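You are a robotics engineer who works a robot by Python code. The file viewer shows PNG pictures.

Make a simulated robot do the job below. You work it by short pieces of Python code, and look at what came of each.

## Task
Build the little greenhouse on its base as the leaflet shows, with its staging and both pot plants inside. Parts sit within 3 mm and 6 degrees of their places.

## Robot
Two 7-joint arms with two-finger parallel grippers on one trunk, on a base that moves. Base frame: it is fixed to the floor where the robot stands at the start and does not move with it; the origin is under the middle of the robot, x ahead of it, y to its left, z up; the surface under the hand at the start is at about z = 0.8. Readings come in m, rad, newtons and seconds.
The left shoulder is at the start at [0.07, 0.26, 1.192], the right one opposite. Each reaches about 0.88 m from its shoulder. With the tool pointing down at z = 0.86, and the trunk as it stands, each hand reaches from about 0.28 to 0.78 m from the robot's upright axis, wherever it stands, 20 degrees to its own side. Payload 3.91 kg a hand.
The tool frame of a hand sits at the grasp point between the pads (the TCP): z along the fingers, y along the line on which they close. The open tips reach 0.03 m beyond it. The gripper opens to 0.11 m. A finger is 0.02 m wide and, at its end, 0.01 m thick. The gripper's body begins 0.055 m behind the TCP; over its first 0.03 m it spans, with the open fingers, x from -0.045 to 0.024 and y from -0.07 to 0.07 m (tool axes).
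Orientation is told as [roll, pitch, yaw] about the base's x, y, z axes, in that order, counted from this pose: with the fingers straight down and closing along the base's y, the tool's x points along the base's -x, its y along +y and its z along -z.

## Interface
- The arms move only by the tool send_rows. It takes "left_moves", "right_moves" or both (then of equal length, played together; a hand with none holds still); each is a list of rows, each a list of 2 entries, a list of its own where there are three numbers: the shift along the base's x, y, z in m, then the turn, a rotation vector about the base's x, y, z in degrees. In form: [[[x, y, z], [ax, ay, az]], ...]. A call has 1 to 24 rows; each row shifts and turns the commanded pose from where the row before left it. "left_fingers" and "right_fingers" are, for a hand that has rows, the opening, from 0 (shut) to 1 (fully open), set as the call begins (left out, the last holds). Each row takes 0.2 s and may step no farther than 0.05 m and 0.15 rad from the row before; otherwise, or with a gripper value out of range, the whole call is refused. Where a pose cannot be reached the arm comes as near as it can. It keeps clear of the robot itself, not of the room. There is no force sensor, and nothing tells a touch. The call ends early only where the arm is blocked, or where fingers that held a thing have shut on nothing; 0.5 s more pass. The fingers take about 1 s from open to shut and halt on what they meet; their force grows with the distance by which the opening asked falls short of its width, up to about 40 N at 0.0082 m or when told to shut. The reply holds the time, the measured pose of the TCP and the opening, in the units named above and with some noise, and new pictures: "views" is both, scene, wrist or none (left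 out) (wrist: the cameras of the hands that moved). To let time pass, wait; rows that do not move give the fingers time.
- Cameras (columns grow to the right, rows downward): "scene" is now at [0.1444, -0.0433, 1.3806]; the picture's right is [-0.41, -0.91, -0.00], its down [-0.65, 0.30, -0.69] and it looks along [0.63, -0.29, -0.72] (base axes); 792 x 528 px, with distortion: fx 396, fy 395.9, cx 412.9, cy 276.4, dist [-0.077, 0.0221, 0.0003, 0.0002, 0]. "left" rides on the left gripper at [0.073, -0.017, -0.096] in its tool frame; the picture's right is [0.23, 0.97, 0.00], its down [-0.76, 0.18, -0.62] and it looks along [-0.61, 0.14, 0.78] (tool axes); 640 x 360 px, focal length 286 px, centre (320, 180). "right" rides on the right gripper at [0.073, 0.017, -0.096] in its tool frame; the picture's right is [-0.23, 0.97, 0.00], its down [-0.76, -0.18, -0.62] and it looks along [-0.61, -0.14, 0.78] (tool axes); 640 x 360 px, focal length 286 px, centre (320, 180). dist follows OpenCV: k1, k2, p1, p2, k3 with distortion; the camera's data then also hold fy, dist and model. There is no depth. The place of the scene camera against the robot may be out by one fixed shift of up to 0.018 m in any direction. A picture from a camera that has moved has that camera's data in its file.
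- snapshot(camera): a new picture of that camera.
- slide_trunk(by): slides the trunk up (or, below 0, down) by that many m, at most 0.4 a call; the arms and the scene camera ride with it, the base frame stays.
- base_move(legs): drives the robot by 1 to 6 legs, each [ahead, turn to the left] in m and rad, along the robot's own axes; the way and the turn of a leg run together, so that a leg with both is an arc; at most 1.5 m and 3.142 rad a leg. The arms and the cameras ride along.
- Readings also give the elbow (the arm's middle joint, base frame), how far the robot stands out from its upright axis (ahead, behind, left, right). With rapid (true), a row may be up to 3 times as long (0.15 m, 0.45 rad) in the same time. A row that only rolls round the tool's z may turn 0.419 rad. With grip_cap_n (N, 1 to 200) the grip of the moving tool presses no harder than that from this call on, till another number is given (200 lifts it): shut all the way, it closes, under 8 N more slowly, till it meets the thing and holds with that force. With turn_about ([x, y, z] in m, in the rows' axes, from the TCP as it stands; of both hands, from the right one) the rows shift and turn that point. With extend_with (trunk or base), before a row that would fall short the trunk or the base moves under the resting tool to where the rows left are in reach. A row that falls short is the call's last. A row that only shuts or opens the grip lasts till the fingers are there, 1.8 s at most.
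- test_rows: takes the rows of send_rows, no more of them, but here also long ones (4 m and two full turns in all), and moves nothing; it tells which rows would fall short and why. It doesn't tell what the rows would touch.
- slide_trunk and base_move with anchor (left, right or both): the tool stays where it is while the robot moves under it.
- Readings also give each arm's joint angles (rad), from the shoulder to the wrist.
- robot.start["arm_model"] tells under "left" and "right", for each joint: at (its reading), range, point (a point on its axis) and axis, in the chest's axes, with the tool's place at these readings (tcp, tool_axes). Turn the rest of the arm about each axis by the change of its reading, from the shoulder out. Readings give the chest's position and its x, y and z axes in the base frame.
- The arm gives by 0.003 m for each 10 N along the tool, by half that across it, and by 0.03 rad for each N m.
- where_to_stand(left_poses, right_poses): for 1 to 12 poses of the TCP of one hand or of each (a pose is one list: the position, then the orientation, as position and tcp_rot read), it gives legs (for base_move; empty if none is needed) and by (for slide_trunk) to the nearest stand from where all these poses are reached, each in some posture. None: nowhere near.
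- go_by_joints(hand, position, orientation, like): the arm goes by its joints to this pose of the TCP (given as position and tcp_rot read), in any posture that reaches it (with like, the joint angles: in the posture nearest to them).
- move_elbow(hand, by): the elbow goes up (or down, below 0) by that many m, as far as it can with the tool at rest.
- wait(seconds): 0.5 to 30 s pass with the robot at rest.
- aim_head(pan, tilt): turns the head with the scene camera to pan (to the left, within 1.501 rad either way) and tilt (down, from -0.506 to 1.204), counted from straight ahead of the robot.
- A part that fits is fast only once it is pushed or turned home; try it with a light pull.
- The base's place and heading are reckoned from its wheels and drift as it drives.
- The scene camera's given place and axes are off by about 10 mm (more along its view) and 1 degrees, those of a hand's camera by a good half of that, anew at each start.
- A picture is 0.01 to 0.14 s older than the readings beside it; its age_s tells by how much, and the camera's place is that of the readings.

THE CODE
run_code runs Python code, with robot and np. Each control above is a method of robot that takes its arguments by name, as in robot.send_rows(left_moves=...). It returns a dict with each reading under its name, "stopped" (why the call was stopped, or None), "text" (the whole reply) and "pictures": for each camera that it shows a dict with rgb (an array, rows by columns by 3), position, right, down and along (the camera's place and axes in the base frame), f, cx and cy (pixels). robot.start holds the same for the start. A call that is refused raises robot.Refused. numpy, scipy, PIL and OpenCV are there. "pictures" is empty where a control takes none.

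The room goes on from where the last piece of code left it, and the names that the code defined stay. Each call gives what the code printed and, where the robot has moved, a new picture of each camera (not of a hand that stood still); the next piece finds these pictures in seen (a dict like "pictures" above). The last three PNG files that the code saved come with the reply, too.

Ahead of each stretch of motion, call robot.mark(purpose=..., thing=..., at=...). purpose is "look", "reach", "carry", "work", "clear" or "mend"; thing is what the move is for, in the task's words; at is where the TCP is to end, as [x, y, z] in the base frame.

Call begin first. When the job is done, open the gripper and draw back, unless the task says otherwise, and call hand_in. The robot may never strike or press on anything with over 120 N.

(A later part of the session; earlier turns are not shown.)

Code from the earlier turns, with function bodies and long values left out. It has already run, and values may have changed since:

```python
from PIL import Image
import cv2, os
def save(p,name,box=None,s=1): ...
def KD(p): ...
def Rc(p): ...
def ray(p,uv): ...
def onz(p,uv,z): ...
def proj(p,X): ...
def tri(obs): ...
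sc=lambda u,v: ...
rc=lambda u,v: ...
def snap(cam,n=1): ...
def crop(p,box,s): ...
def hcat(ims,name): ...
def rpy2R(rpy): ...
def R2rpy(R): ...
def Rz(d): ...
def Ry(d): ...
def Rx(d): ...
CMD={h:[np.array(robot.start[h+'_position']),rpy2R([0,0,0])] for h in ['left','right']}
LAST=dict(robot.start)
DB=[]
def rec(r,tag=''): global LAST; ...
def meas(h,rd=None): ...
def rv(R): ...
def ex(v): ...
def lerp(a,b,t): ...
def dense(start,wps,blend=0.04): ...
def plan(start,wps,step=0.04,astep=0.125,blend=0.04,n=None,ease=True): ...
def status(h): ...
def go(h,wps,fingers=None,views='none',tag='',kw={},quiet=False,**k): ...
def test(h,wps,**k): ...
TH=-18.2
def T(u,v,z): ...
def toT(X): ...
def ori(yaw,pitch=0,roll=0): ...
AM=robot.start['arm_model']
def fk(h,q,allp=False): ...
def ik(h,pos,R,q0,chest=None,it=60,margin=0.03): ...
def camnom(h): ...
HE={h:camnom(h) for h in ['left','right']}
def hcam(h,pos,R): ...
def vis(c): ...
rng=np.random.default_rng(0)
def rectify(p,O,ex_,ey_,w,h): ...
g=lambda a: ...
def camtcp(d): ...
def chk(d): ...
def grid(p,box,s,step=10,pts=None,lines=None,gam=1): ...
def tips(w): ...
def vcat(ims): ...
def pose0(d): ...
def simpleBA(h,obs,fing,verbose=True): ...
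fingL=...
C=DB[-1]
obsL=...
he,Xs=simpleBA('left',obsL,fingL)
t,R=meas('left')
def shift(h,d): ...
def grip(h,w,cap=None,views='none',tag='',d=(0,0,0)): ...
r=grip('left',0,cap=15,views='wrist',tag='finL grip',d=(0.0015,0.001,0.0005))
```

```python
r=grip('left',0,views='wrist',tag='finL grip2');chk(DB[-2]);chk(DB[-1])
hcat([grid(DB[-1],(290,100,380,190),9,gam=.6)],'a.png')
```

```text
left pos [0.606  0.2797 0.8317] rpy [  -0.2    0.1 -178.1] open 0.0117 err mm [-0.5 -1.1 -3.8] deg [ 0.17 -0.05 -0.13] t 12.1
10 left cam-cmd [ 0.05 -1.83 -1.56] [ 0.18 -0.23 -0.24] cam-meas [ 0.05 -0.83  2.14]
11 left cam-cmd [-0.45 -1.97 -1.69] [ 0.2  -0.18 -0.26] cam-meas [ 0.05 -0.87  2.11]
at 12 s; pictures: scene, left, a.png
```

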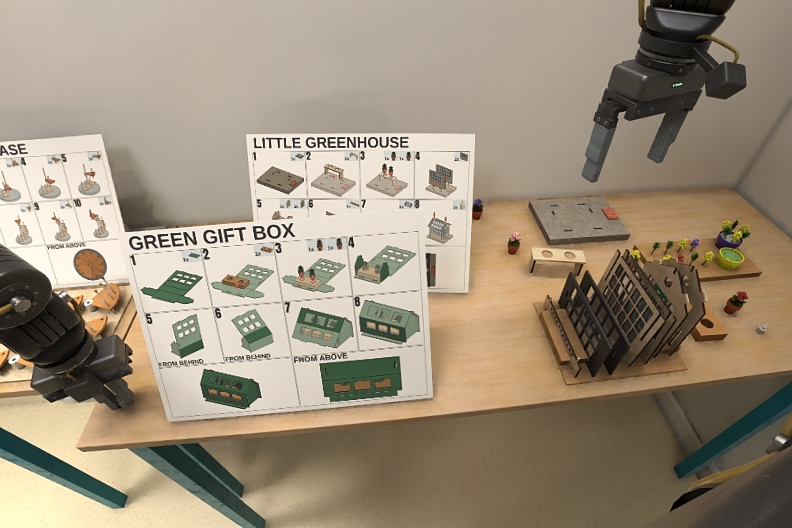

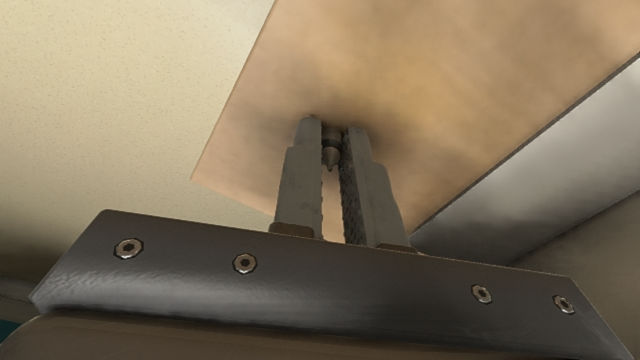

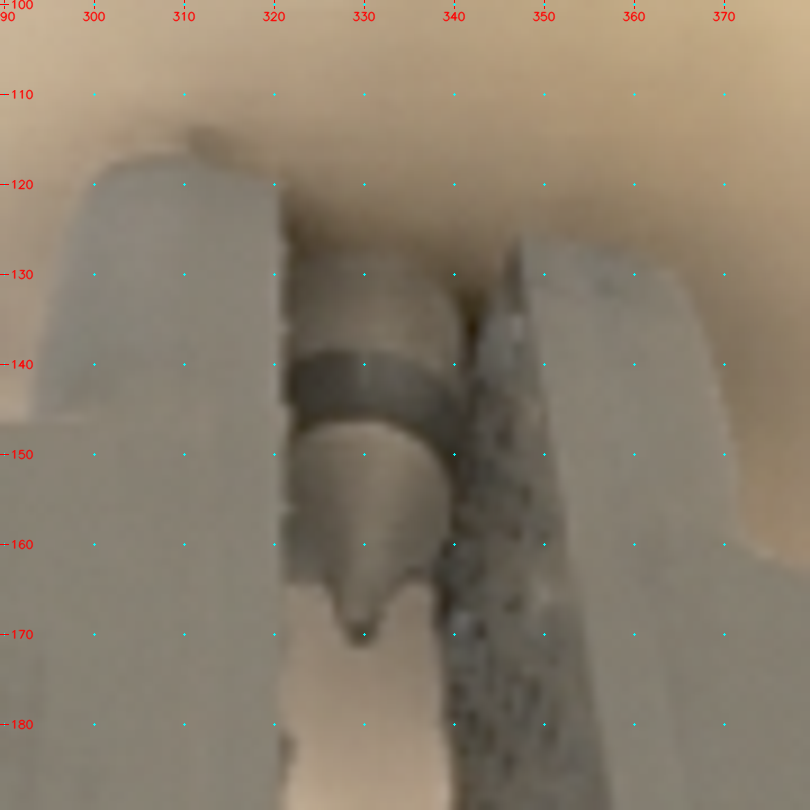

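```python
wp=[shift('left',(0,0.005,0.12)),(np.array([0.33,0.45,1.13]),ori(200))]
test('left',wp)
robot.mark(purpose='carry',thing='finial',at=wp[-1][0].tolist())
r=go('left',wp,views='wrist',tag='finL held',blend=0.07)
print(LAST['left_joint angles'],LAST['left_elbow'])
robot.mark(purpose='look',thing='greenhouse base and parts',at=CMD['right'][0].tolist())
r=rec(robot.aim_head(pan=-0.95,tilt=0.72),'kit')
grid(DB[-1],(230,150,560,440),4,20).save('a.png')
```

```text
13 left hand would fall short: row 13 (row 13: joint 1, 3, 5 at its end (1 is at the shoulder); short by 0.014 m and 0.017 rad; another posture of the arm reaches the last pose; with extend_with the robot looks for a place from which the rows are in reach)
left pos [0.3392 0.4422 1.1238] rpy [  -0.1    0.1 -160.8] open 0.0117 err mm [ 9.2 -7.8 -6.2] deg [ 0.07 -0.03 -0.77] t 15.4
[2.932, 1.054, -2.56, 2.281, -1.461, 0.59, -0.288] [0.1365, 0.5789, 1.3877]
at 17 s; pictures: scene, left, a.png
```

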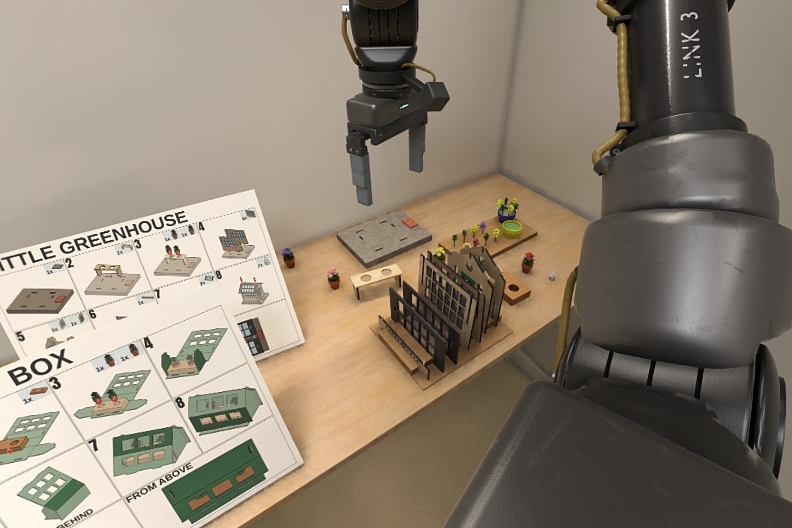

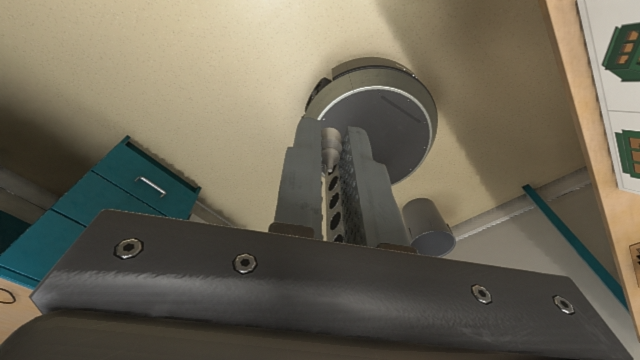

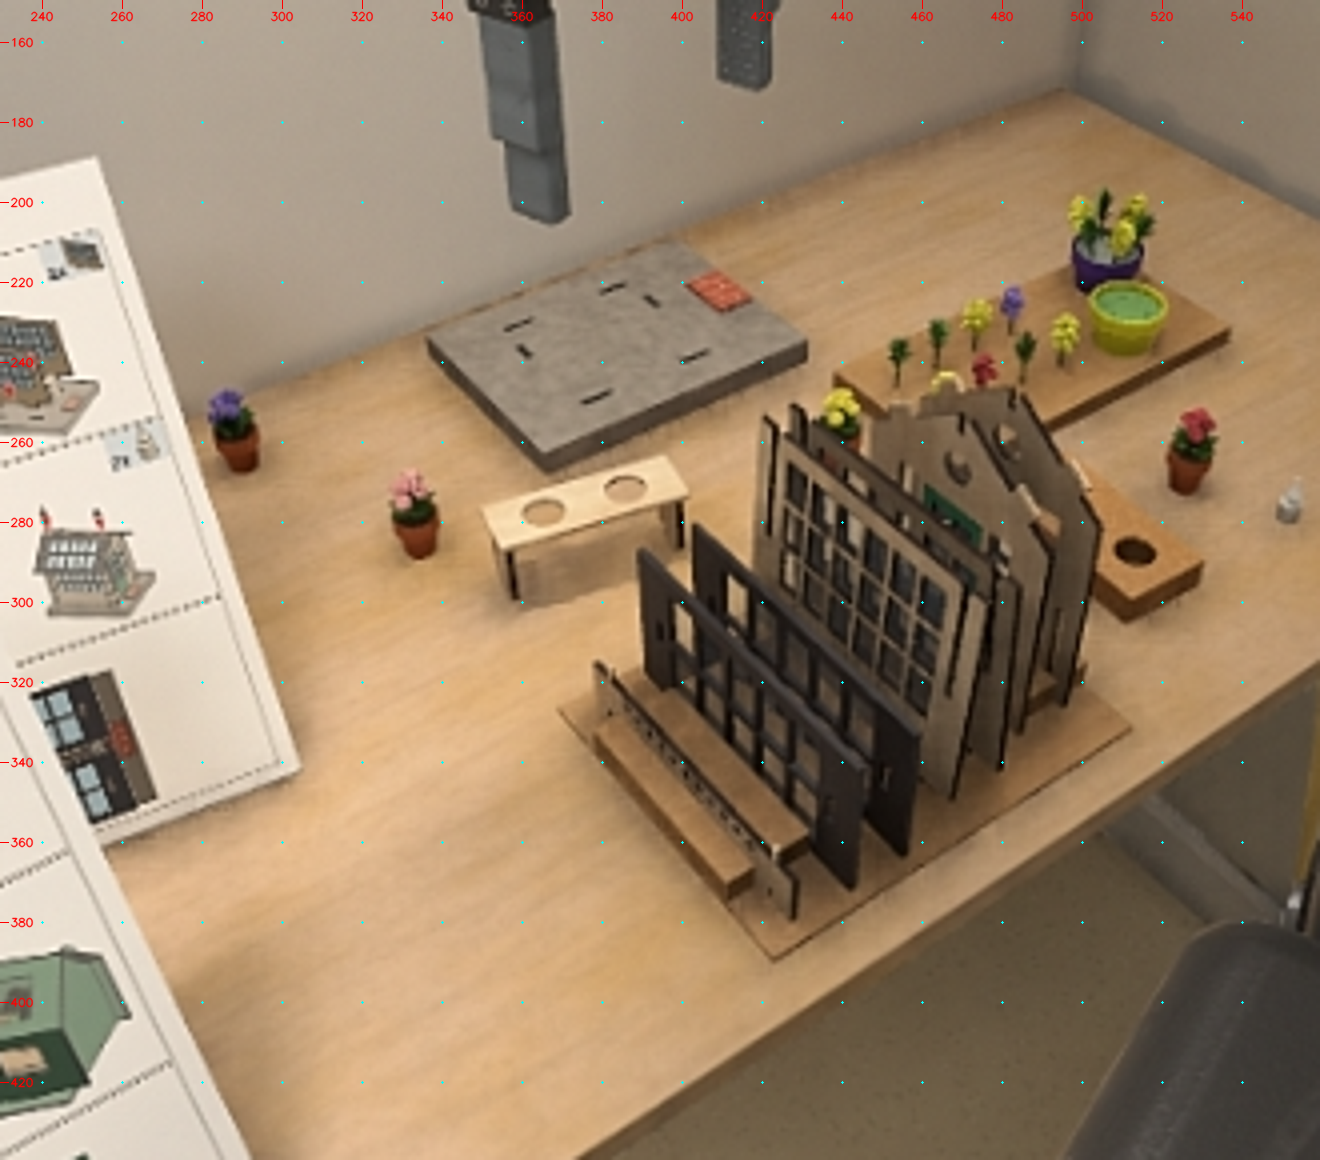

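```python
S2=DB[-1];S1=DB[0]
for n,uv,z in [('base NL',(366,262.5),.815),('base FL',(336,234),.815),('base NR',(431.5,235),.815),('base FR',(396,209.5),.815),
 ('slot NL',(378.5,248.5),.815),('slot NR',(403,238.5),.815),('slot FL',(359,230.5),.815),('slot FR',(382.5,221.5),.815),('st L',(360.5,237),.815),('st R',(392.5,224.5),.815),
 ('table FR',(496,171),.8),('table far',(276,252),.8),('table near',(374,439),.8),('table near',(559,315),.8),
 ('rack FL',(369,327),.8),('rack NL',(423,389.5),.8),('rack NR',(512.5,331.5),.8),('purple',(290,265),.8),('pink',(334.5,286.5),.8),('red',(526,270),.8),('fin',(551,278),.8)]:
    print(n,toT(onz(S2,uv,z)))
def vert(p,uvb,uvt,zb=0.803):
    B=onz(p,uvb,zb);o,d=ray(p,uvt);s=np.linalg.norm((B-o)[:2])/np.linalg.norm(d[:2]);return B,o+s*d
for n,b,t,f in [('ridge',(428,379),(428.5,369),(378.5,315)),('roof1',(443,372),(446,341),(389.5,287)),('roof2',(455.5,363),(459,332),(403,281)),('side1',(467.5,349),(476,300),(421,253)),('side2',(479.5,342),(484,296),(428,251)),('gable1',(485,333),(492,286),(471,254)),('gable2',(495,326),(505,281),(483,246))]:
    B,Tp=vert(S2,b,t);F=onz(S2,f,Tp[2]);print(n,toT(B),toT(Tp),toT(F),np.linalg.norm(F-Tp))
for uv in [(499,165),(520,10)]:
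    o,d=ray(S2,uv);print(toT(o),np.degrees(np.arctan2(*toT(d)[1::-1])))
for uv in [(503,358),(532,381),(518,348),(553,372)]: print(toT(onz(S2,uv,0)),toT(onz(S2,uv,0.08)))
c=hcam('left',*meas('left',DB[2]['rd']))
for uv in [(584,279),(639,255),(560,272),(639,233)]: print('L back skirting',toT(onz(c,uv,0)))
c=hcam('left',*meas('left',DB[12]['rd']))
for uv in [(455,226),(585,166),(523,187),(415,208)]: print('L right skirting',toT(onz(c,uv,0)))
for uv in [(547,0),(629,290)]: print('L table edge',toT(onz(c,uv,0.8)))
grid(DB[2],(520,200,640,310),8).save('a.png')
```

```text
base NL [ 0.7676 -0.3763  0.815 ]
base FL [ 0.91   -0.3738  0.815 ]
base NR [ 0.7646 -0.5649  0.815 ]
base FR [ 0.9165 -0.561   0.815 ]
slot NL [ 0.7955 -0.4279  0.815 ]
slot NR [ 0.7943 -0.4987  0.815 ]
slot FL [ 0.8889 -0.4284  0.815 ]
slot FR [ 0.8883 -0.499   0.815 ]
st L [ 0.862  -0.4171  0.815 ]
st R [ 0.8611 -0.5123  0.815 ]
table FR [ 0.9426 -0.9749  0.8   ]
table far [ 0.9502 -0.2271  0.8   ]
table near [ 0.4053 -0.1706  0.8   ]
table near [ 0.4053 -0.616   0.8   ]
rack FL [ 0.6075 -0.2855  0.8   ]
rack NL [ 0.4316 -0.2858  0.8   ]
rack NR [ 0.4317 -0.5058  0.8   ]
purple [ 0.8821 -0.2353  0.8   ]
pink [ 0.7533 -0.2856  0.8   ]
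red [ 0.5429 -0.6695  0.8   ]
fin [ 0.49   -0.6945  0.8   ]
ridge [ 0.4418 -0.3043  0.803 ] [ 0.4418 -0.3044  0.8324] [ 0.597  -0.3033  0.8324] 0.1552799677402547
roof1 [ 0.4377 -0.3347  0.803 ] [ 0.4374 -0.335   0.8885] [ 0.5988 -0.3324  0.8885] 0.16140117802117065
roof2 [ 0.4394 -0.3652  0.803 ] [ 0.4397 -0.3649  0.888 ] [ 0.5981 -0.3626  0.888 ] 0.1584323645586724
side1 [ 0.4504 -0.404   0.803 ] [ 0.4488 -0.4053  0.9316] [ 0.6025 -0.4079  0.9316] 0.15368608936756406
side2 [ 0.4494 -0.4335  0.803 ] [ 0.4539 -0.4298  0.9228] [ 0.6085 -0.4295  0.9228] 0.15461998104833505
gable1 [ 0.4594 -0.4575  0.803 ] [ 0.4616 -0.4558  0.926 ] [ 0.5498 -0.4873  0.926 ] 0.09366351405197454
gable2 [ 0.4608 -0.4861  0.803 ] [ 0.4598 -0.4868  0.9225] [ 0.558  -0.5271  0.9225] 0.10610323115002587
[ 0.1359 -0.0486  1.3888] -49.26446831605451
[ 0.1359 -0.0486  1.3888] -49.142602964839426
[ 0.753  -0.9822  0.    ] [ 0.7175 -0.9284  0.08  ]
[ 0.5978 -0.9941  0.    ] [ 0.5712 -0.9396  0.08  ]
[ 0.7519 -1.0757  0.    ] [ 0.7164 -1.0166  0.08  ]
[ 0.5743 -1.0998  0.    ] [ 0.549  -1.0393  0.08  ]
L back skirting [1.0297 2.8265 0.    ]
L back skirting [ 0.6606  2.8575 -0.    ]
L back skirting [1.0705 2.5768 0.    ]
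L back skirting [0.5438 2.5969 0.    ]
L right skirting [ 0.0248 -0.9867  0.    ]
L right skirting [ 0.7417 -0.9813  0.    ]
L right skirting [ 0.4476 -0.9241  0.    ]
L right skirting [-0.0931 -0.6855  0.    ]
L table edge [0.4182 0.3683 0.8   ]
L table edge [ 0.4172 -0.5035  0.8   ]
at 17 s; pictures: a.png
```

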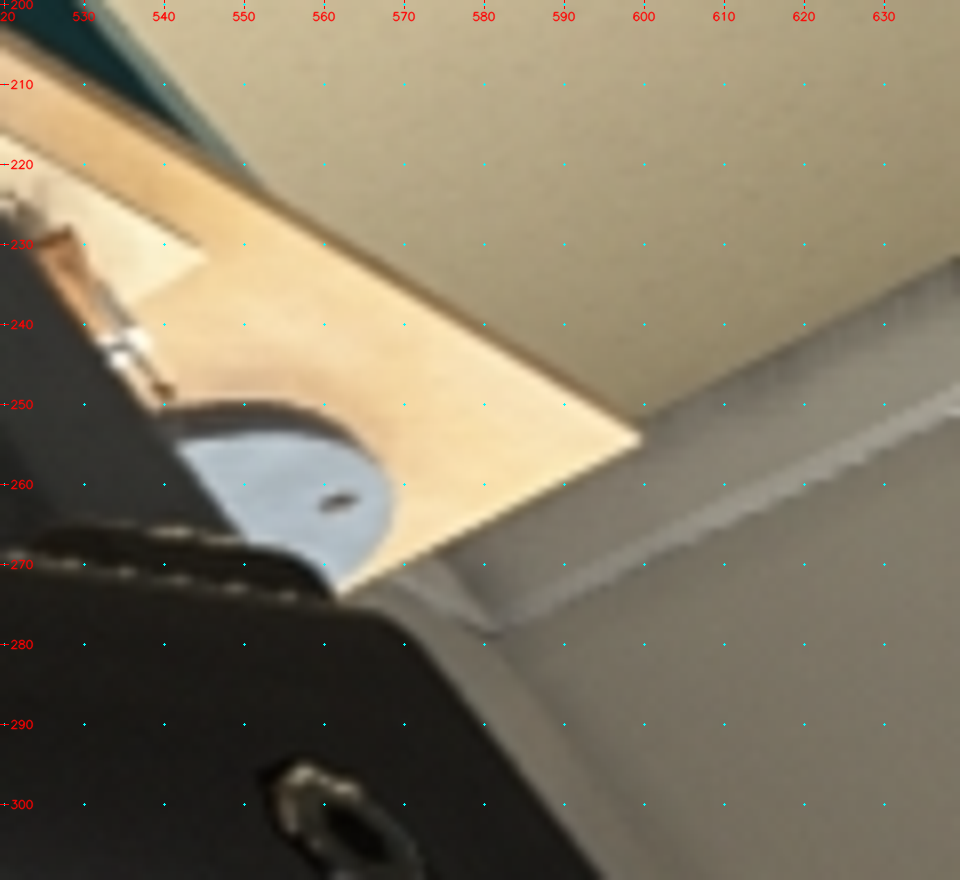

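```python
def sat(a,k=5):
    l=cv2.cvtColor(a,cv2.COLOR_RGB2LAB).astype(float);return l
def boost(p,box,s,k=4):
    a=p['rgb'][box[1]:box[3],box[0]:box[2]].astype(float);w=np.percentile(a.reshape(-1,3),85,axis=0);a=a/w*220
    m=a.mean(2,keepdims=True);a=np.clip(255*(m/255)**.6+(a-m)*k,0,255).astype(np.uint8)
    return Image.fromarray(a).resize((a.shape[1]*s,a.shape[0]*s),Image.NEAREST)
hcat([boost(DB[4],(295,0,345,75),12),boost(DB[2],(220,150,305,200),9)],'a.png')
hcat([crop(S2,(277,243,301,271),14),crop(S2,(322,263,346,291),14),crop(S2,(428,242,452,270),14),crop(S2,(515,248,539,276),14)],'b.png')
hcat([crop(DB[1],(335,192,365,224),13),crop(DB[1],(317,136,347,168),13),crop(DB[1],(168,78,198,110),13)],'c.png')
```

```text
at 17 s; pictures: a.png, b.png, c.png
```

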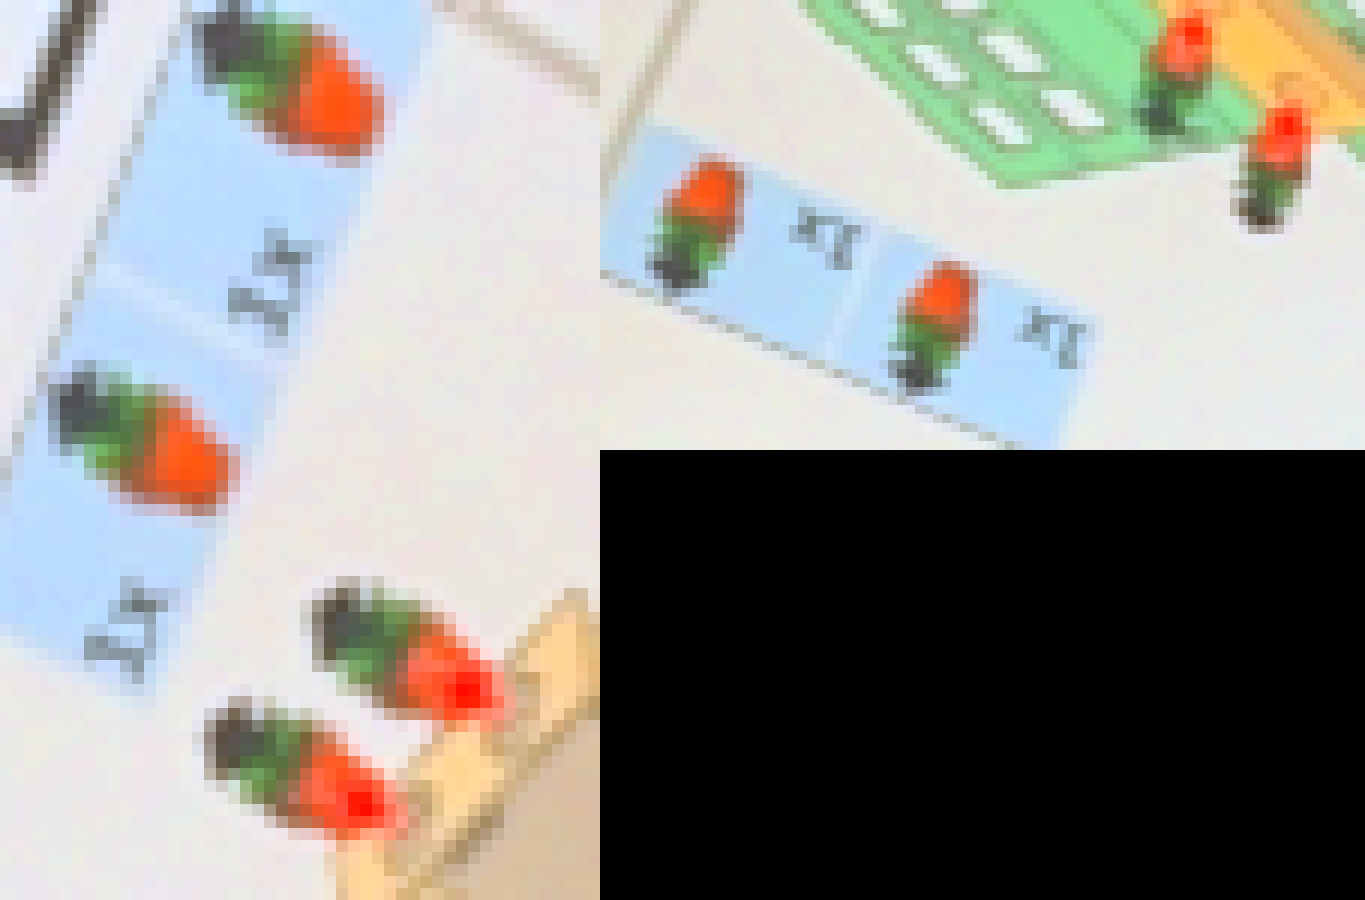

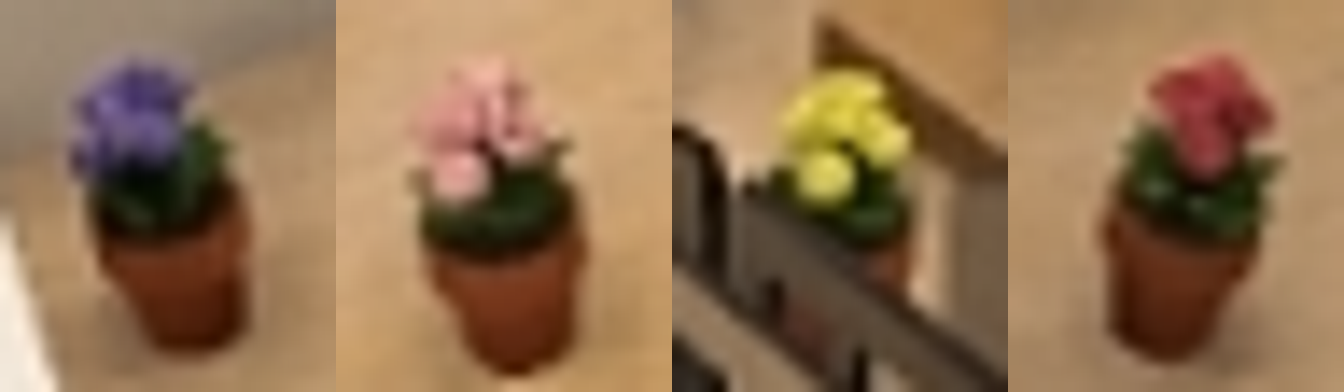

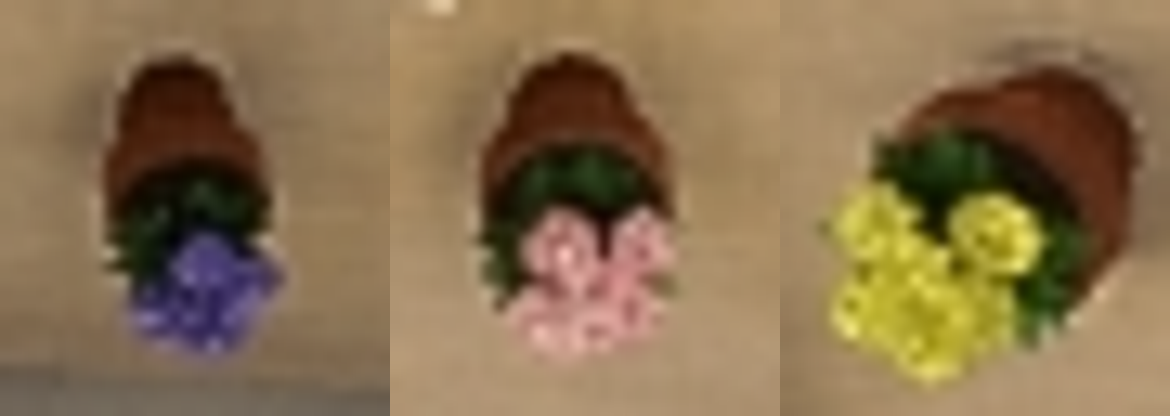

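```python
def oT(yaw,pitch=0,roll=0): return ori(yaw+TH,pitch,roll)
def P6(w): return [*map(float,w[0]),*map(float,R2rpy(w[1]))]
TG={'stag':(T(.715,-.35,.87),oT(70)),'stagP':(T(.873,-.46,.88),oT(90)),'pink':(T(.765,-.28,.84),oT(90)),'purple':(T(.893,-.245,.84),oT(90,30)),
'side1':(T(.538,-.40,.94),oT(180)),'side1u':(T(.538,-.40,1.0),oT(180)),'sideF':(T(.90,-.46,.94),oT(90)),'sideFu':(T(.90,-.46,1.04),oT(90)),'gab':(T(.535,-.47,.965),oT(0)),'gabP':(T(.853,-.525,1.10),oT(0)),'gabP2':(T(.853,-.395,.98),oT(0)),
'ridge':(T(.53,-.30,.845),oT(180)),'fin':(T(.5,-.69,.833),oT(90))}
r=robot.where_to_stand(right_poses=[P6(w) for w in list(TG.values())[:12]]);print(r['text'])
def chestT(u,v,hd,z=1.193): return (T(u,v,z),Rz(hd+TH))
rg=np.array(AM['right']['range'])
def sols(w,ch,n=12,h='right'):
    out=[]
    for i in range(n):
        q,e=ik(h,*w,rng.uniform(rg[:,0],rg[:,1]),ch,it=40,margin=0.12)
        if e<1e-3: out.append(q)
    return out
import time;t0=time.time()
ch=chestT(.17,-.25,15,1.25)
for n,w in TG.items():
    print(n)
    for q in sols(w,ch,16)[:6]: print('   ',q.round(2),fk('right',q,True)[2][3].round(2))
print(time.time()-t0)
```

```text
legs: [[0.375, 0.0]]
by: 0.1
stag
    [ 1.46  0.57 -1.81  1.74 -1.29 -0.14  1.77] [ 0.4  -0.44 -0.05]
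stagP
    [ 1.69 -0.03  2.42  1.14  0.81  0.43  2.17] [ 0.45 -0.27  0.02]
    [ 1.58 -0.1   2.11  1.05  1.1   0.27  2.39] [ 0.45 -0.25 -0.01]
    [ 1.43  0.57 -1.69  0.93 -1.34  0.02  0.64] [ 0.4  -0.44 -0.05]
    [ 1.7  -0.03  2.44  1.15  0.78  0.44  2.15] [ 0.45 -0.27  0.03]
    [ 1.67  0.49 -2.37  1.12 -0.9   0.39  0.98] [ 0.41 -0.42  0.01]
    [ 1.48 -0.12  1.82  0.96  1.3   0.07  2.55] [ 0.45 -0.24 -0.04]
pink
    [ 1.34  0.35 -1.66  1.29 -1.35 -0.16  1.2 ] [ 0.43 -0.36 -0.09]
    [ 1.34  0.35 -1.66  1.29 -1.35 -0.17  1.2 ] [ 0.43 -0.36 -0.09]
    [ 1.44  0.33 -1.89  1.34 -1.2  -0.04  1.28] [ 0.43 -0.35 -0.06]
purple
    [ 1.29  0.13 -1.56  0.27 -1.08  0.44  0.43] [ 0.43 -0.28 -0.1 ]
    [ 1.29  0.08 -1.64  0.15 -1.08  0.53  0.42] [ 0.43 -0.26 -0.11]
    [ 1.29  0.14 -1.56  0.27 -1.08  0.44  0.44] [ 0.43 -0.28 -0.1 ]
    [ 1.29  0.13 -1.57  0.27 -1.08  0.44  0.44] [ 0.43 -0.28 -0.1 ]
    [ 1.29  0.18 -1.59  0.39 -1.04  0.43  0.51] [ 0.43 -0.3  -0.1 ]
    [ 1.29  0.13 -1.56  0.27 -1.08  0.44  0.43] [ 0.43 -0.28 -0.1 ]
side1
side1u
sideF
    [ 1.77  0.44 -2.45  1.02 -0.94  0.54  0.94] [ 0.42 -0.4   0.05]
    [ 1.59  0.49 -1.91  0.82 -1.35  0.24  0.61] [ 0.42 -0.41 -0.  ]
    [ 1.59  0.49 -1.91  0.82 -1.35  0.24  0.61] [ 0.42 -0.41 -0.  ]
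    [1.78 0.01 2.45 1.06 0.85 0.58 2.2 ] [ 0.44 -0.29  0.06]
    [ 1.6   0.49 -1.93  0.83 -1.33  0.26  0.62] [ 0.42 -0.41  0.  ]
    [ 1.59  0.49 -1.91  0.82 -1.35  0.24  0.61] [ 0.42 -0.41 -0.  ]
sideFu
    [ 1.85  0.47 -2.16  0.93 -1.35  0.47  0.7 ] [ 0.41 -0.41  0.08]
    [ 1.85  0.47 -2.16  0.93 -1.35  0.47  0.7 ] [ 0.41 -0.41  0.08]
    [ 1.94  0.44 -2.42  1.04 -1.13  0.62  0.86] [ 0.41 -0.4   0.11]
    [ 1.95  0.44 -2.45  1.05 -1.1   0.64  0.88] [ 0.4  -0.4   0.11]
gab
gabP
    [ 2.1   0.67 -2.28  1.28 -1.35  0.49  2.35] [ 0.35 -0.48  0.14]
    [ 2.11 -0.01  2.23  1.37  1.03  0.65 -2.66] [ 0.4  -0.28  0.18]
    [ 2.2   0.05  2.45  1.43  0.74  0.74 -2.82] [ 0.39 -0.3   0.2 ]
    [ 1.98 -0.06  1.97  1.28  1.33  0.5  -2.51] [ 0.42 -0.27  0.14]
gabP2
    [ 1.72  0.51 -1.93  1.21 -1.35  0.22  2.54] [ 0.41 -0.42  0.04]
    [ 1.81  0.48 -2.15  1.27 -1.18  0.34  2.63] [ 0.41 -0.41  0.07]
    [ 1.93 -0.19  2.45  1.35  0.84  0.5  -2.5 ] [ 0.43 -0.21  0.11]
    [ 1.9  -0.21  2.38  1.34  0.91  0.47 -2.46] [ 0.43 -0.2   0.1 ]
    [ 1.86 -0.24  2.27  1.31  1.02  0.42 -2.4 ] [ 0.43 -0.19  0.09]
    [ 1.72  0.51 -1.94  1.22 -1.34  0.23  2.54] [ 0.41 -0.42  0.04]
ridge
    [ 1.53  0.23 -2.17  2.23 -1.09 -0.39  0.61] [ 0.44 -0.32 -0.03]
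    [ 1.7   0.08 -2.45  2.23 -0.76 -0.37  0.63] [ 0.45 -0.27  0.02]
    [ 1.7   0.08 -2.45  2.23 -0.76 -0.37  0.63] [ 0.45 -0.27  0.02]
fin
    [ 1.34  0.32  2.09  2.21  1.34 -0.44  0.86] [ 0.41 -0.41 -0.1 ]
    [ 1.75  1.69 -2.45  2.22 -0.99 -0.42  0.67] [ 0.05 -0.64 -0.03]
    [-0.91  1.29  0.42  2.21 -1.26 -0.43  0.66] [ 0.01 -0.63 -0.08]
    [ 1.75  1.69 -2.45  2.22 -0.99 -0.42  0.67] [ 0.05 -0.64 -0.03]
    [ 1.34  0.32  2.09  2.21  1.34 -0.44  0.86] [ 0.41 -0.41 -0.1 ]
    [-0.93  1.3   0.43  2.21 -1.24 -0.43  0.66] [ 0.02 -0.63 -0.08]
1.6510329246520996
at 17 s; pictures: scene
```

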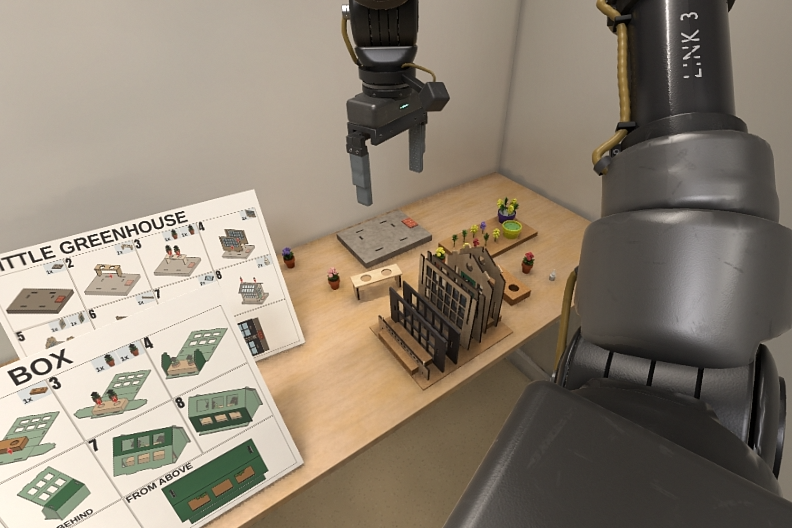

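```python
cL=lambda i:hcam('left',*meas('left',DB[i]['rd']))
print('column corner',tri([(cL(6),(331,192.5)),(cL(8),(319.5,217))]))
grid(DB[6],(280,95,420,250),6,gam=.6).save('a.png')
QN=np.array([1.9,.5,-2.25,1.5,-1.0,.3,1.0])
def marg(w,ch,h='right',q0=QN):
    best=-1;qb=None;q=q0
    for m in [0.02,0.1,0.2,0.3]:
        q,e=ik(h,*w,q,ch,it=30,margin=m)
        if e<1e-3 and q[3]>0.25+m: best=m;qb=q
        else:break
    return best,qb
res=[]
keys=['stag','stagP','pink','purple','side1','side1u','sideF','sideFu','gab','gabP','ridge','fin']
for u in [.12,.16,.2]:
  for v in [-.05,-.15,-.25,-.35,-.45]:
    for hd in [-15,0,15,30]:
      for z in [1.25,1.33]:
        ms=[]
        for k in ['sideF','side1u']+keys:
            ms.append(marg(TG[k],chestT(u,v,hd,z))[0])
            if ms[-1]<0 and k!='purple':break
        else: res.append((sum(np.sort(ms)[:4]),u,v,hd,z,ms[2:]))
res.sort(reverse=True)
for x in res[:15]:print(x)
```

```text
column corner (array([-0.1331,  0.093 ,  0.1752]), [0.002, 0.002])
(np.float64(1.2), 0.12, -0.05, 30, 1.33, [0.3, 0.3, 0.3, 0.3, 0.3, 0.3, 0.3, 0.3, 0.3, 0.3, 0.3, 0.3])
(np.float64(0.8), 0.16, -0.05, 15, 1.33, [0.3, 0.3, 0.3, 0.1, 0.3, 0.3, 0.2, 0.3, 0.3, 0.3, 0.3, 0.3])
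at 17 s; pictures: a.png
```

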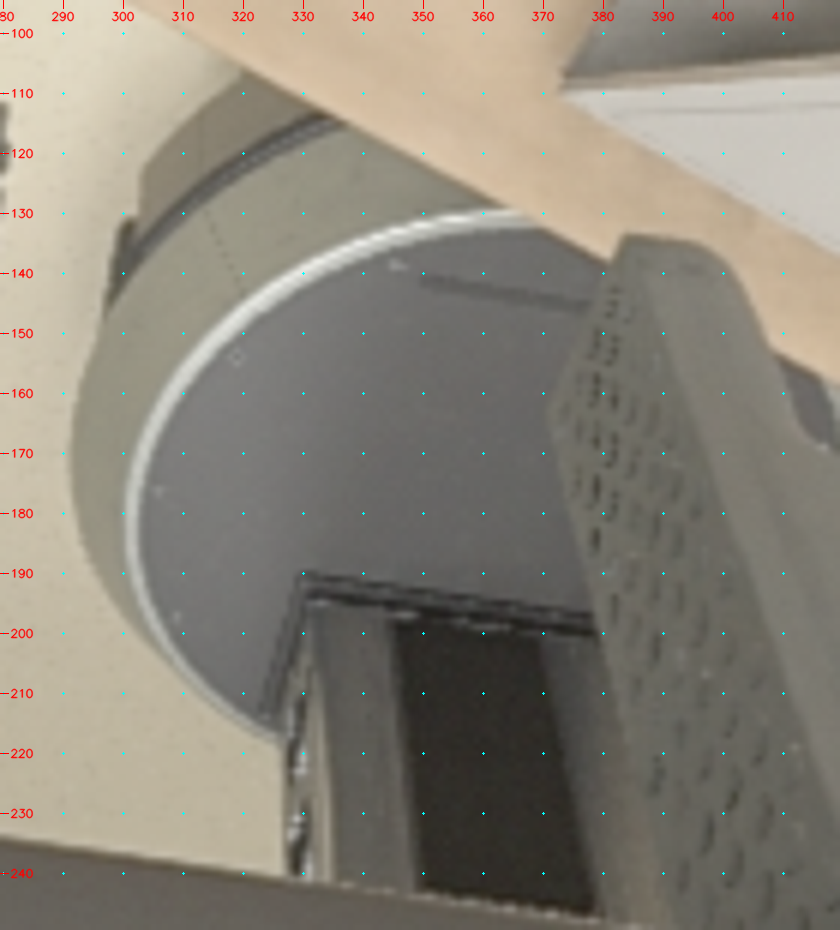

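```python
RT=Rz(TH)
def toolR(z,x):
    z=np.array(z,float);z/=np.linalg.norm(z);x=np.array(x,float);x-=z*(x@z);x/=np.linalg.norm(x);return RT@np.c_[x,np.cross(z,x),z]
def roofpose(side,end,al,camout=1,th=36,s=0.06):
    # side -1 near, +1 far; end -1 right, +1 left
    c,sn=np.cos(np.radians(th)),np.sin(np.radians(th));d=np.array([side*c,0,-sn]);inw=np.array([0,-end,0.]);ca,sa=np.cos(np.radians(al)),np.sin(np.radians(al))
    z=ca*d+sa*inw;x=camout*(sa*d-ca*inw);tip=np.array([.853,-.46+end*.075,.975])+d*s
    return (T(*(tip-.03*z)),toolR(z,x))
def rackpose(end,al,camout=1,s=0.06,v=-.345):
    d=np.array([0,0,-1.]);inw=np.array([-end,0,0.]);ca,sa=np.cos(np.radians(al)),np.sin(np.radians(al))
    z=ca*d+sa*inw;x=camout*(sa*d-ca*inw);tip=np.array([.53+end*.075,v,.888])+d*s
    return (T(*(tip-.03*z)),toolR(z,x))
def marg2(w,ch,h='right',flip=True):
    best=(-1,None)
    q0=QN.copy()
    for f in ([0,1] if flip else [0]):
      for q7 in ([0.] if flip else [-1.8,1.8]):
        q0[6]=q7
        m=marg((w[0],w[1]@Rz(180*f)),ch,h,q0)
        if m[0]>best[0]:best=m
        if best[0]>=.3:return best
    return best
res=[]
for u in [.2,.24,.28,.31]:
  for v in [-.35,-.4,-.45,-.5]:
    for hd in [-10,0,10,20]:
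      for z in [1.25,1.33,1.40]:
        ms=[];ch=chestT(u,v,hd,z)
        for k in ['side1u','sideF']+keys:
            ms.append(marg2(TG[k],ch)[0])
            if ms[-1]<0 and k!='purple':break
        else: res.append((round(sum(np.sort(ms)[:4]),2),u,v,hd,z,ms[2:],[marg2(w,ch,flip=False)[0] for w in [roofpose(-1,-1,60,-1),roofpose(-1,-1,60,1),rackpose(-1,60,-1),rackpose(-1,30,-1),roofpose(1,-1,30,-1)]]))
res.sort(reverse=True)
for x in res[:25]:print(x)
```

```text
(np.float64(1.2), 0.31, -0.35, 10, 1.4, [0.3, 0.3, 0.3, 0.3, 0.3, 0.3, 0.3, 0.3, 0.3, 0.3, 0.3, 0.3], [0.3, 0.3, -1, -1, 0.3])
(np.float64(1.2), 0.31, -0.4, 20, 1.4, [0.3, 0.3, 0.3, 0.3, 0.3, 0.3, 0.3, 0.3, 0.3, 0.3, 0.3, 0.3], [0.3, 0.3, -1, -1, 0.3])
(np.float64(1.2), 0.31, -0.45, 20, 1.4, [0.3, 0.3, 0.3, 0.3, 0.3, 0.3, 0.3, 0.3, 0.3, 0.3, 0.3, 0.3], [0.3, 0.3, -1, -1, 0.3])
(np.float64(1.2), 0.31, -0.45, 10, 1.33, [0.3, 0.3, 0.3, 0.3, 0.3, 0.3, 0.3, 0.3, 0.3, 0.3, 0.3, 0.3], [0.3, 0.3, -1, -1, 0.3])
(np.float64(1.2), 0.28, -0.4, 20, 1.4, [0.3, 0.3, 0.3, 0.3, 0.3, 0.3, 0.3, 0.3, 0.3, 0.3, 0.3, 0.3], [0.3, 0.3, -1, -1, 0.3])
(np.float64(1.2), 0.24, -0.35, 20, 1.4, [0.3, 0.3, 0.3, 0.3, 0.3, 0.3, 0.3, 0.3, 0.3, 0.3, 0.3, 0.3], [0.3, 0.3, -1, -1, 0.3])
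(np.float64(1.1), 0.28, -0.5, 20, 1.33, [0.3, 0.3, 0.3, 0.2, 0.3, 0.3, 0.3, 0.3, 0.3, 0.3, 0.3, 0.3], [0.3, 0.3, -1, -1, 0.3])
(np.float64(1.1), 0.24, -0.45, 20, 1.33, [0.3, 0.3, 0.3, 0.2, 0.3, 0.3, 0.3, 0.3, 0.3, 0.3, 0.3, 0.3], [0.3, 0.3, -1, -1, 0.3])
(np.float64(1.0), 0.31, -0.4, 10, 1.4, [0.3, 0.3, 0.3, 0.1, 0.3, 0.3, 0.3, 0.3, 0.3, 0.3, 0.3, 0.3], [0.3, 0.3, -1, -1, 0.3])
(np.float64(1.0), 0.28, -0.35, 10, 1.4, [0.3, 0.3, 0.3, 0.1, 0.3, 0.3, 0.3, 0.3, 0.3, 0.3, 0.3, 0.3], [0.3, 0.3, -1, -1, 0.3])
(np.float64(0.92), 0.28, -0.35, 0, 1.33, [0.3, 0.3, 0.3, 0.02, 0.3, 0.3, 0.3, 0.3, 0.3, 0.3, 0.3, 0.3], [0.3, 0.3, -1, -1, 0.3])
(np.float64(0.92), 0.28, -0.45, 20, 1.4, [0.3, 0.3, 0.3, 0.02, 0.3, 0.3, 0.3, 0.3, 0.3, 0.3, 0.3, 0.3], [0.3, 0.3, -1, -1, 0.3])
(np.float64(0.92), 0.2, -0.4, 20, 1.33, [0.3, 0.3, 0.3, 0.02, 0.3, 0.3, 0.3, 0.3, 0.3, 0.3, 0.3, 0.3], [0.3, 0.3, -1, -1, 0.3])
(np.float64(-0.1), 0.31, -0.35, 0, 1.4, [0.3, 0.3, 0.3, -1, 0.3, 0.3, 0.3, 0.3, 0.3, 0.3, 0.3, 0.3], [0.3, 0.3, -1, -1, 0.3])
(np.float64(-0.1), 0.28, -0.4, 10, 1.4, [0.3, 0.3, 0.3, -1, 0.3, 0.3, 0.3, 0.3, 0.3, 0.3, 0.3, 0.3], [0.3, 0.3, -1, -1, 0.3])
(np.float64(-0.1), 0.28, -0.45, 10, 1.33, [0.3, 0.3, 0.3, -1, 0.3, 0.3, 0.3, 0.3, 0.3, 0.3, 0.3, 0.3], [0.3, 0.3, -1, -1, 0.3])
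(np.float64(-0.1), 0.24, -0.35, 10, 1.4, [0.3, 0.3, 0.3, -1, 0.3, 0.3, 0.3, 0.3, 0.3, 0.3, 0.3, 0.3], [0.1, 0.2, -1, -1, 0.3])
(np.float64(-0.1), 0.24, -0.35, 0, 1.33, [0.3, 0.3, 0.3, -1, 0.3, 0.3, 0.3, 0.3, 0.3, 0.3, 0.3, 0.3], [0.1, 0.2, -1, -1, 0.3])
(np.float64(-0.1), 0.24, -0.4, 20, 1.4, [0.3, 0.3, 0.3, -1, 0.3, 0.3, 0.3, 0.3, 0.3, 0.3, 0.3, 0.3], [0.3, 0.3, -1, -1, 0.3])
(np.float64(-0.1), 0.24, -0.4, 10, 1.33, [0.3, 0.3, 0.3, -1, 0.3, 0.3, 0.3, 0.3, 0.3, 0.3, 0.3, 0.3], [0.3, 0.3, -1, -1, 0.3])
(np.float64(-0.1), 0.24, -0.45, 20, 1.4, [0.3, 0.3, 0.3, -1, 0.3, 0.3, 0.3, 0.3, 0.3, 0.3, 0.3, 0.3], [0.3, 0.3, -1, -1, 0.3])
(np.float64(-0.1), 0.24, -0.5, 20, 1.33, [0.3, 0.3, 0.3, -1, 0.3, 0.3, 0.3, 0.3, 0.3, 0.3, 0.3, 0.3], [0.3, 0.3, -1, -1, 0.3])
(np.float64(-0.1), 0.2, -0.35, 20, 1.4, [0.3, 0.3, 0.3, -1, 0.3, 0.3, 0.3, 0.3, 0.3, 0.3, 0.3, 0.3], [0.02, 0.1, -1, -1, 0.3])
(np.float64(-0.1), 0.2, -0.35, 10, 1.33, [0.3, 0.3, 0.3, -1, 0.3, 0.3, 0.3, 0.3, 0.3, 0.3, 0.3, 0.3], [0.1, 0.2, -1, -1, 0.3])
(np.float64(-0.1), 0.2, -0.4, 20, 1.4, [0.3, 0.3, 0.3, -1, 0.3, 0.3, 0.3, 0.3, 0.3, 0.3, 0.3, 0.3], [0.2, 0.3, -1, -1, 0.3])
at 17 s; pictures: none, as the robot has not moved
```

```python
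a=DB[4]['rgb'].astype(float)
for n,(x,y) in {'icon1':(302,34),'icon2':(314,4),'potL':(315,62),'potR':(324,52)}.items(): print(n,a[y-1:y+2,x-1:x+2].reshape(-1,3).mean(0))
print('white',a[45:50,335:340].reshape(-1,3).mean(0),'title',a[20:60,265:290].reshape(-1,3)[np.argsort(a[20:60,265:290].reshape(-1,3).sum(1))[:100]].mean(0))
a=DB[2]['rgb'].astype(float)
for n,(x,y) in {'icon2':(228,179),'icon1':(255,191),'potR':(282,163),'potL':(293,173)}.items(): print('gift',n,a[y-1:y+2,x-1:x+2].reshape(-1,3).mean(0))
print(tri([(cL(4),(557,15)),(cL(2),(105,61))]),toT(tri([(cL(4),(557,15)),(cL(2),(105,61))])[0]))
for n,a_,b_ in [('icon1',(302,34),(393.3,153)),('potL',(315,62),(384,165)),('3',(283,93),(362,155.5)),('8',(398,34),(417,204))]:
    X,e=tri([(cL(4),a_),(DB[5],b_)]);print(n,toT(X),e)
for n,a_,b_ in [('TR',(475,134),(254,189.5))]:
    X,e=tri([(DB[5],a_),(S2,b_)]);print(n,toT(X),e)
X,e=tri([(cL(4),(617,26)),(cL(2),(62,156))]);print('gift TR',toT(X),e)
print('stand back corner',toT(onz(DB[1],(376,183),.8)),toT(onz(DB[1],(416.5,91.5),.8)))
```

```text
icon1 [41.3333 42.8889 38.5556]
icon2 [42.3333 42.3333 37.7778]
potL [40.1111 40.7778 33.5556]
potR [41.     42.6667 36.1111]
white [213.48 206.24 190.08] title [41.67 38.66 34.62]
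gift icon2 [40.8889 40.4444 36.2222]
gift icon1 [40.6667 41.1111 36.6667]
gift potR [39.3333 43.8889 34.8889]
gift potL [41.6667 40.2222 33.7778]
(array([ 0.5732, -0.3477,  0.8155]), [0.0012, 0.0012]) [ 0.6531 -0.1512  0.8155]
icon1 [ 0.8336 -0.0343  1.0093] [0.0003, 0.0003]
potL [ 0.8184 -0.014   0.9936] [0.0013, 0.0013]
3 [0.8396 0.0274 1.005 ] [0.0027, 0.0027]
8 [ 0.7678 -0.0716  0.9355] [0.0008, 0.0008]
TR [ 0.8825 -0.203   1.0124] [0.0026, 0.0026]
gift TR [ 0.5927 -0.0529  1.0658] [0.0, 0.0]
stand back corner [ 0.8534 -0.1815  0.8   ] [ 0.6612 -0.1566  0.8   ]
at 17 s; pictures: none, as the robot has not moved
```

```python
robot.mark(purpose='reach',thing='staging',at=T(.715,-.35,.87).tolist())
r=rec(robot.slide_trunk(by=0.17));print(r['text'])
w=(np.array([0.45,-0.12,1.16]),ori(72))
q,e=ik('right',*w,QN,margin=.3);print(q,e,fk('right',q,True)[2][3])
r=rec(robot.go_by_joints(hand='right',position=w[0].tolist(),orientation=R2rpy(w[1]).tolist(),like=q.tolist()));print(r['text'])
```

```text
t: 19.4
left_position: [0.3401, 0.4419, 1.2939]
left_tcp_rot: [-0.001, 0.001, -2.806]
left_opening: 0.0117
left_joint angles: [2.927, 1.056, -2.559, 2.279, -1.461, 0.588, -0.286]
left_elbow: [0.1408, 0.5798, 1.5554]
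right_position: [0.4457, -0.4828, 1.3212]
right_tcp_rot: [-0.001, -0.001, 0.0]
right_opening: 0.1102
right_joint angles: [-0.368, 2.367, 0.36, 1.792, -1.241, 0.677, 2.208]
right_elbow: [0.1993, -0.5163, 1.6094]
trunk travel left (down, up): [-0.872, 0.068]
robot x, y, heading: [-0.0003, 0.0015, 0.004]
stands out: [0.499, 0.284, 0.662, 0.599]
chest position: [-0.0005, -0.0007, 1.3622]
chest axes: [[1.0, 0.0, -0.0004], [0.0, 1.0, 0.0], [0.0004, 0.0, 1.0]]
head pan, tilt: [-0.948, 0.719]
[ 2.0013  0.2907 -1.9525  2.0437 -1.162   0.2548  2.0402] 6.326972491579785e-06 [ 0.4115 -0.3409  0.1445]
t: 24.4
left_position: [0.3396, 0.4424, 1.2943]
left_tcp_rot: [-0.001, 0.001, -2.806]
left_opening: 0.0117
left_joint angles: [2.927, 1.056, -2.559, 2.281, -1.459, 0.586, -0.284]
left_elbow: [0.1408, 0.5798, 1.5554]
right_position: [0.4483, -0.1204, 1.1611]
right_tcp_rot: [-0.002, -0.003, 1.254]
right_opening: 0.1102
right_joint angles: [2.018, 0.288, -1.977, 2.054, -1.133, 0.251, 2.053]
right_elbow: [0.4094, -0.3364, 1.5098]
trunk travel left (down, up): [-0.872, 0.068]
robot x, y, heading: [-0.0003, 0.0015, 0.004]
stands out: [0.52, 0.284, 0.663, 0.41]
chest position: [0.0005, -0.0003, 1.3627]
chest axes: [[1.0, 0.0, -0.0001], [0.0, 1.0, -0.0004], [0.0001, 0.0004, 1.0]]
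head pan, tilt: [-0.948, 0.719]
at 24 s; pictures: scene, right, left
```

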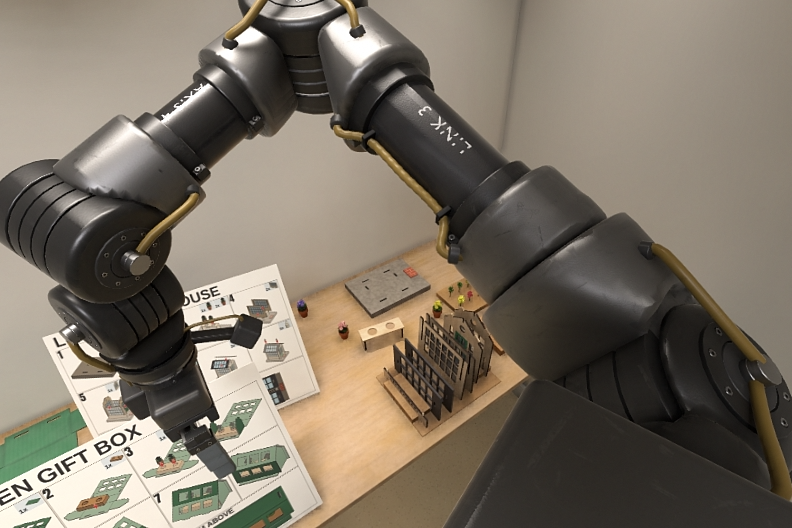

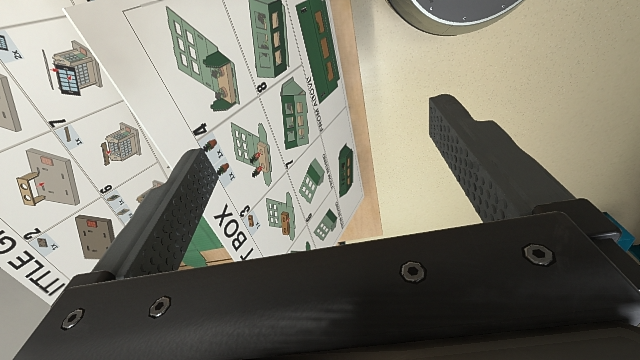

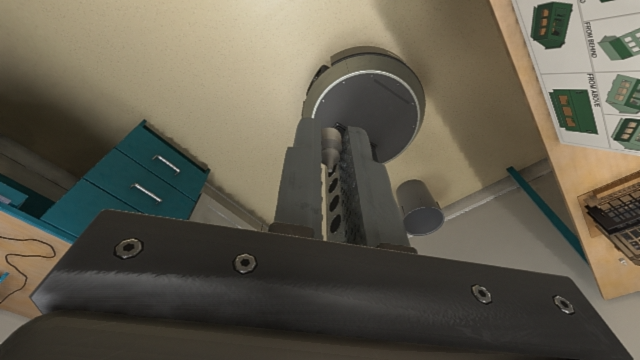

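```python
CMD['right']=[w[0].copy(),w[1].copy()];CMD['left']=list(meas('left'))
def recseen(tag='',cams=None):
    rec({'pictures':{c:p for c,p in seen.items() if cams is None or c in cams}},tag)
recseen('predrive')
legs=[[0,float(np.radians(-93.2))],[0.272,0],[float(0.14*np.radians(93.2)),float(np.radians(93.2))]]
r=rec(robot.base_move(legs=legs),'drive');print(r['text'])
print(toT([*LAST['robot x, y, heading'][:2],0]))
r=rec(robot.aim_head(pan=-0.62,tilt=1.05),'stand')
```

```text
t: 36.4
left_position: [0.5584, -0.3976, 1.2952]
left_tcp_rot: [-0.001, 0.003, 2.494]
left_opening: 0.0117
left_joint angles: [2.927, 1.058, -2.555, 2.281, -1.463, 0.586, -0.284]
left_elbow: [0.5641, -0.1532, 1.5531]
right_position: [0.152, -0.8031, 1.1603]
right_tcp_rot: [0.002, 0.001, 0.272]
right_opening: 0.1102
right_joint angles: [2.014, 0.288, -1.976, 2.047, -1.138, 0.258, 2.046]
right_elbow: [-0.0519, -0.8909, 1.5102]
trunk travel left (down, up): [-0.873, 0.067]
robot x, y, heading: [-0.001, -0.357, -0.982]
stands out: [0.521, 0.284, 0.663, 0.41]
chest position: [0.0023, -0.361, 1.3629]
chest axes: [[0.5545, -0.8322, -0.0002], [0.8322, 0.5545, -0.0002], [0.0002, 0.0, 1.0]]
head pan, tilt: [-0.948, 0.719]
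stopped in leg 3: the robot was blocked (the scanner: something stands in the base's way); the commanded pose is now the measured one
[ 0.1106 -0.3395  0.    ]
at 38 s; pictures: scene, right, left
```

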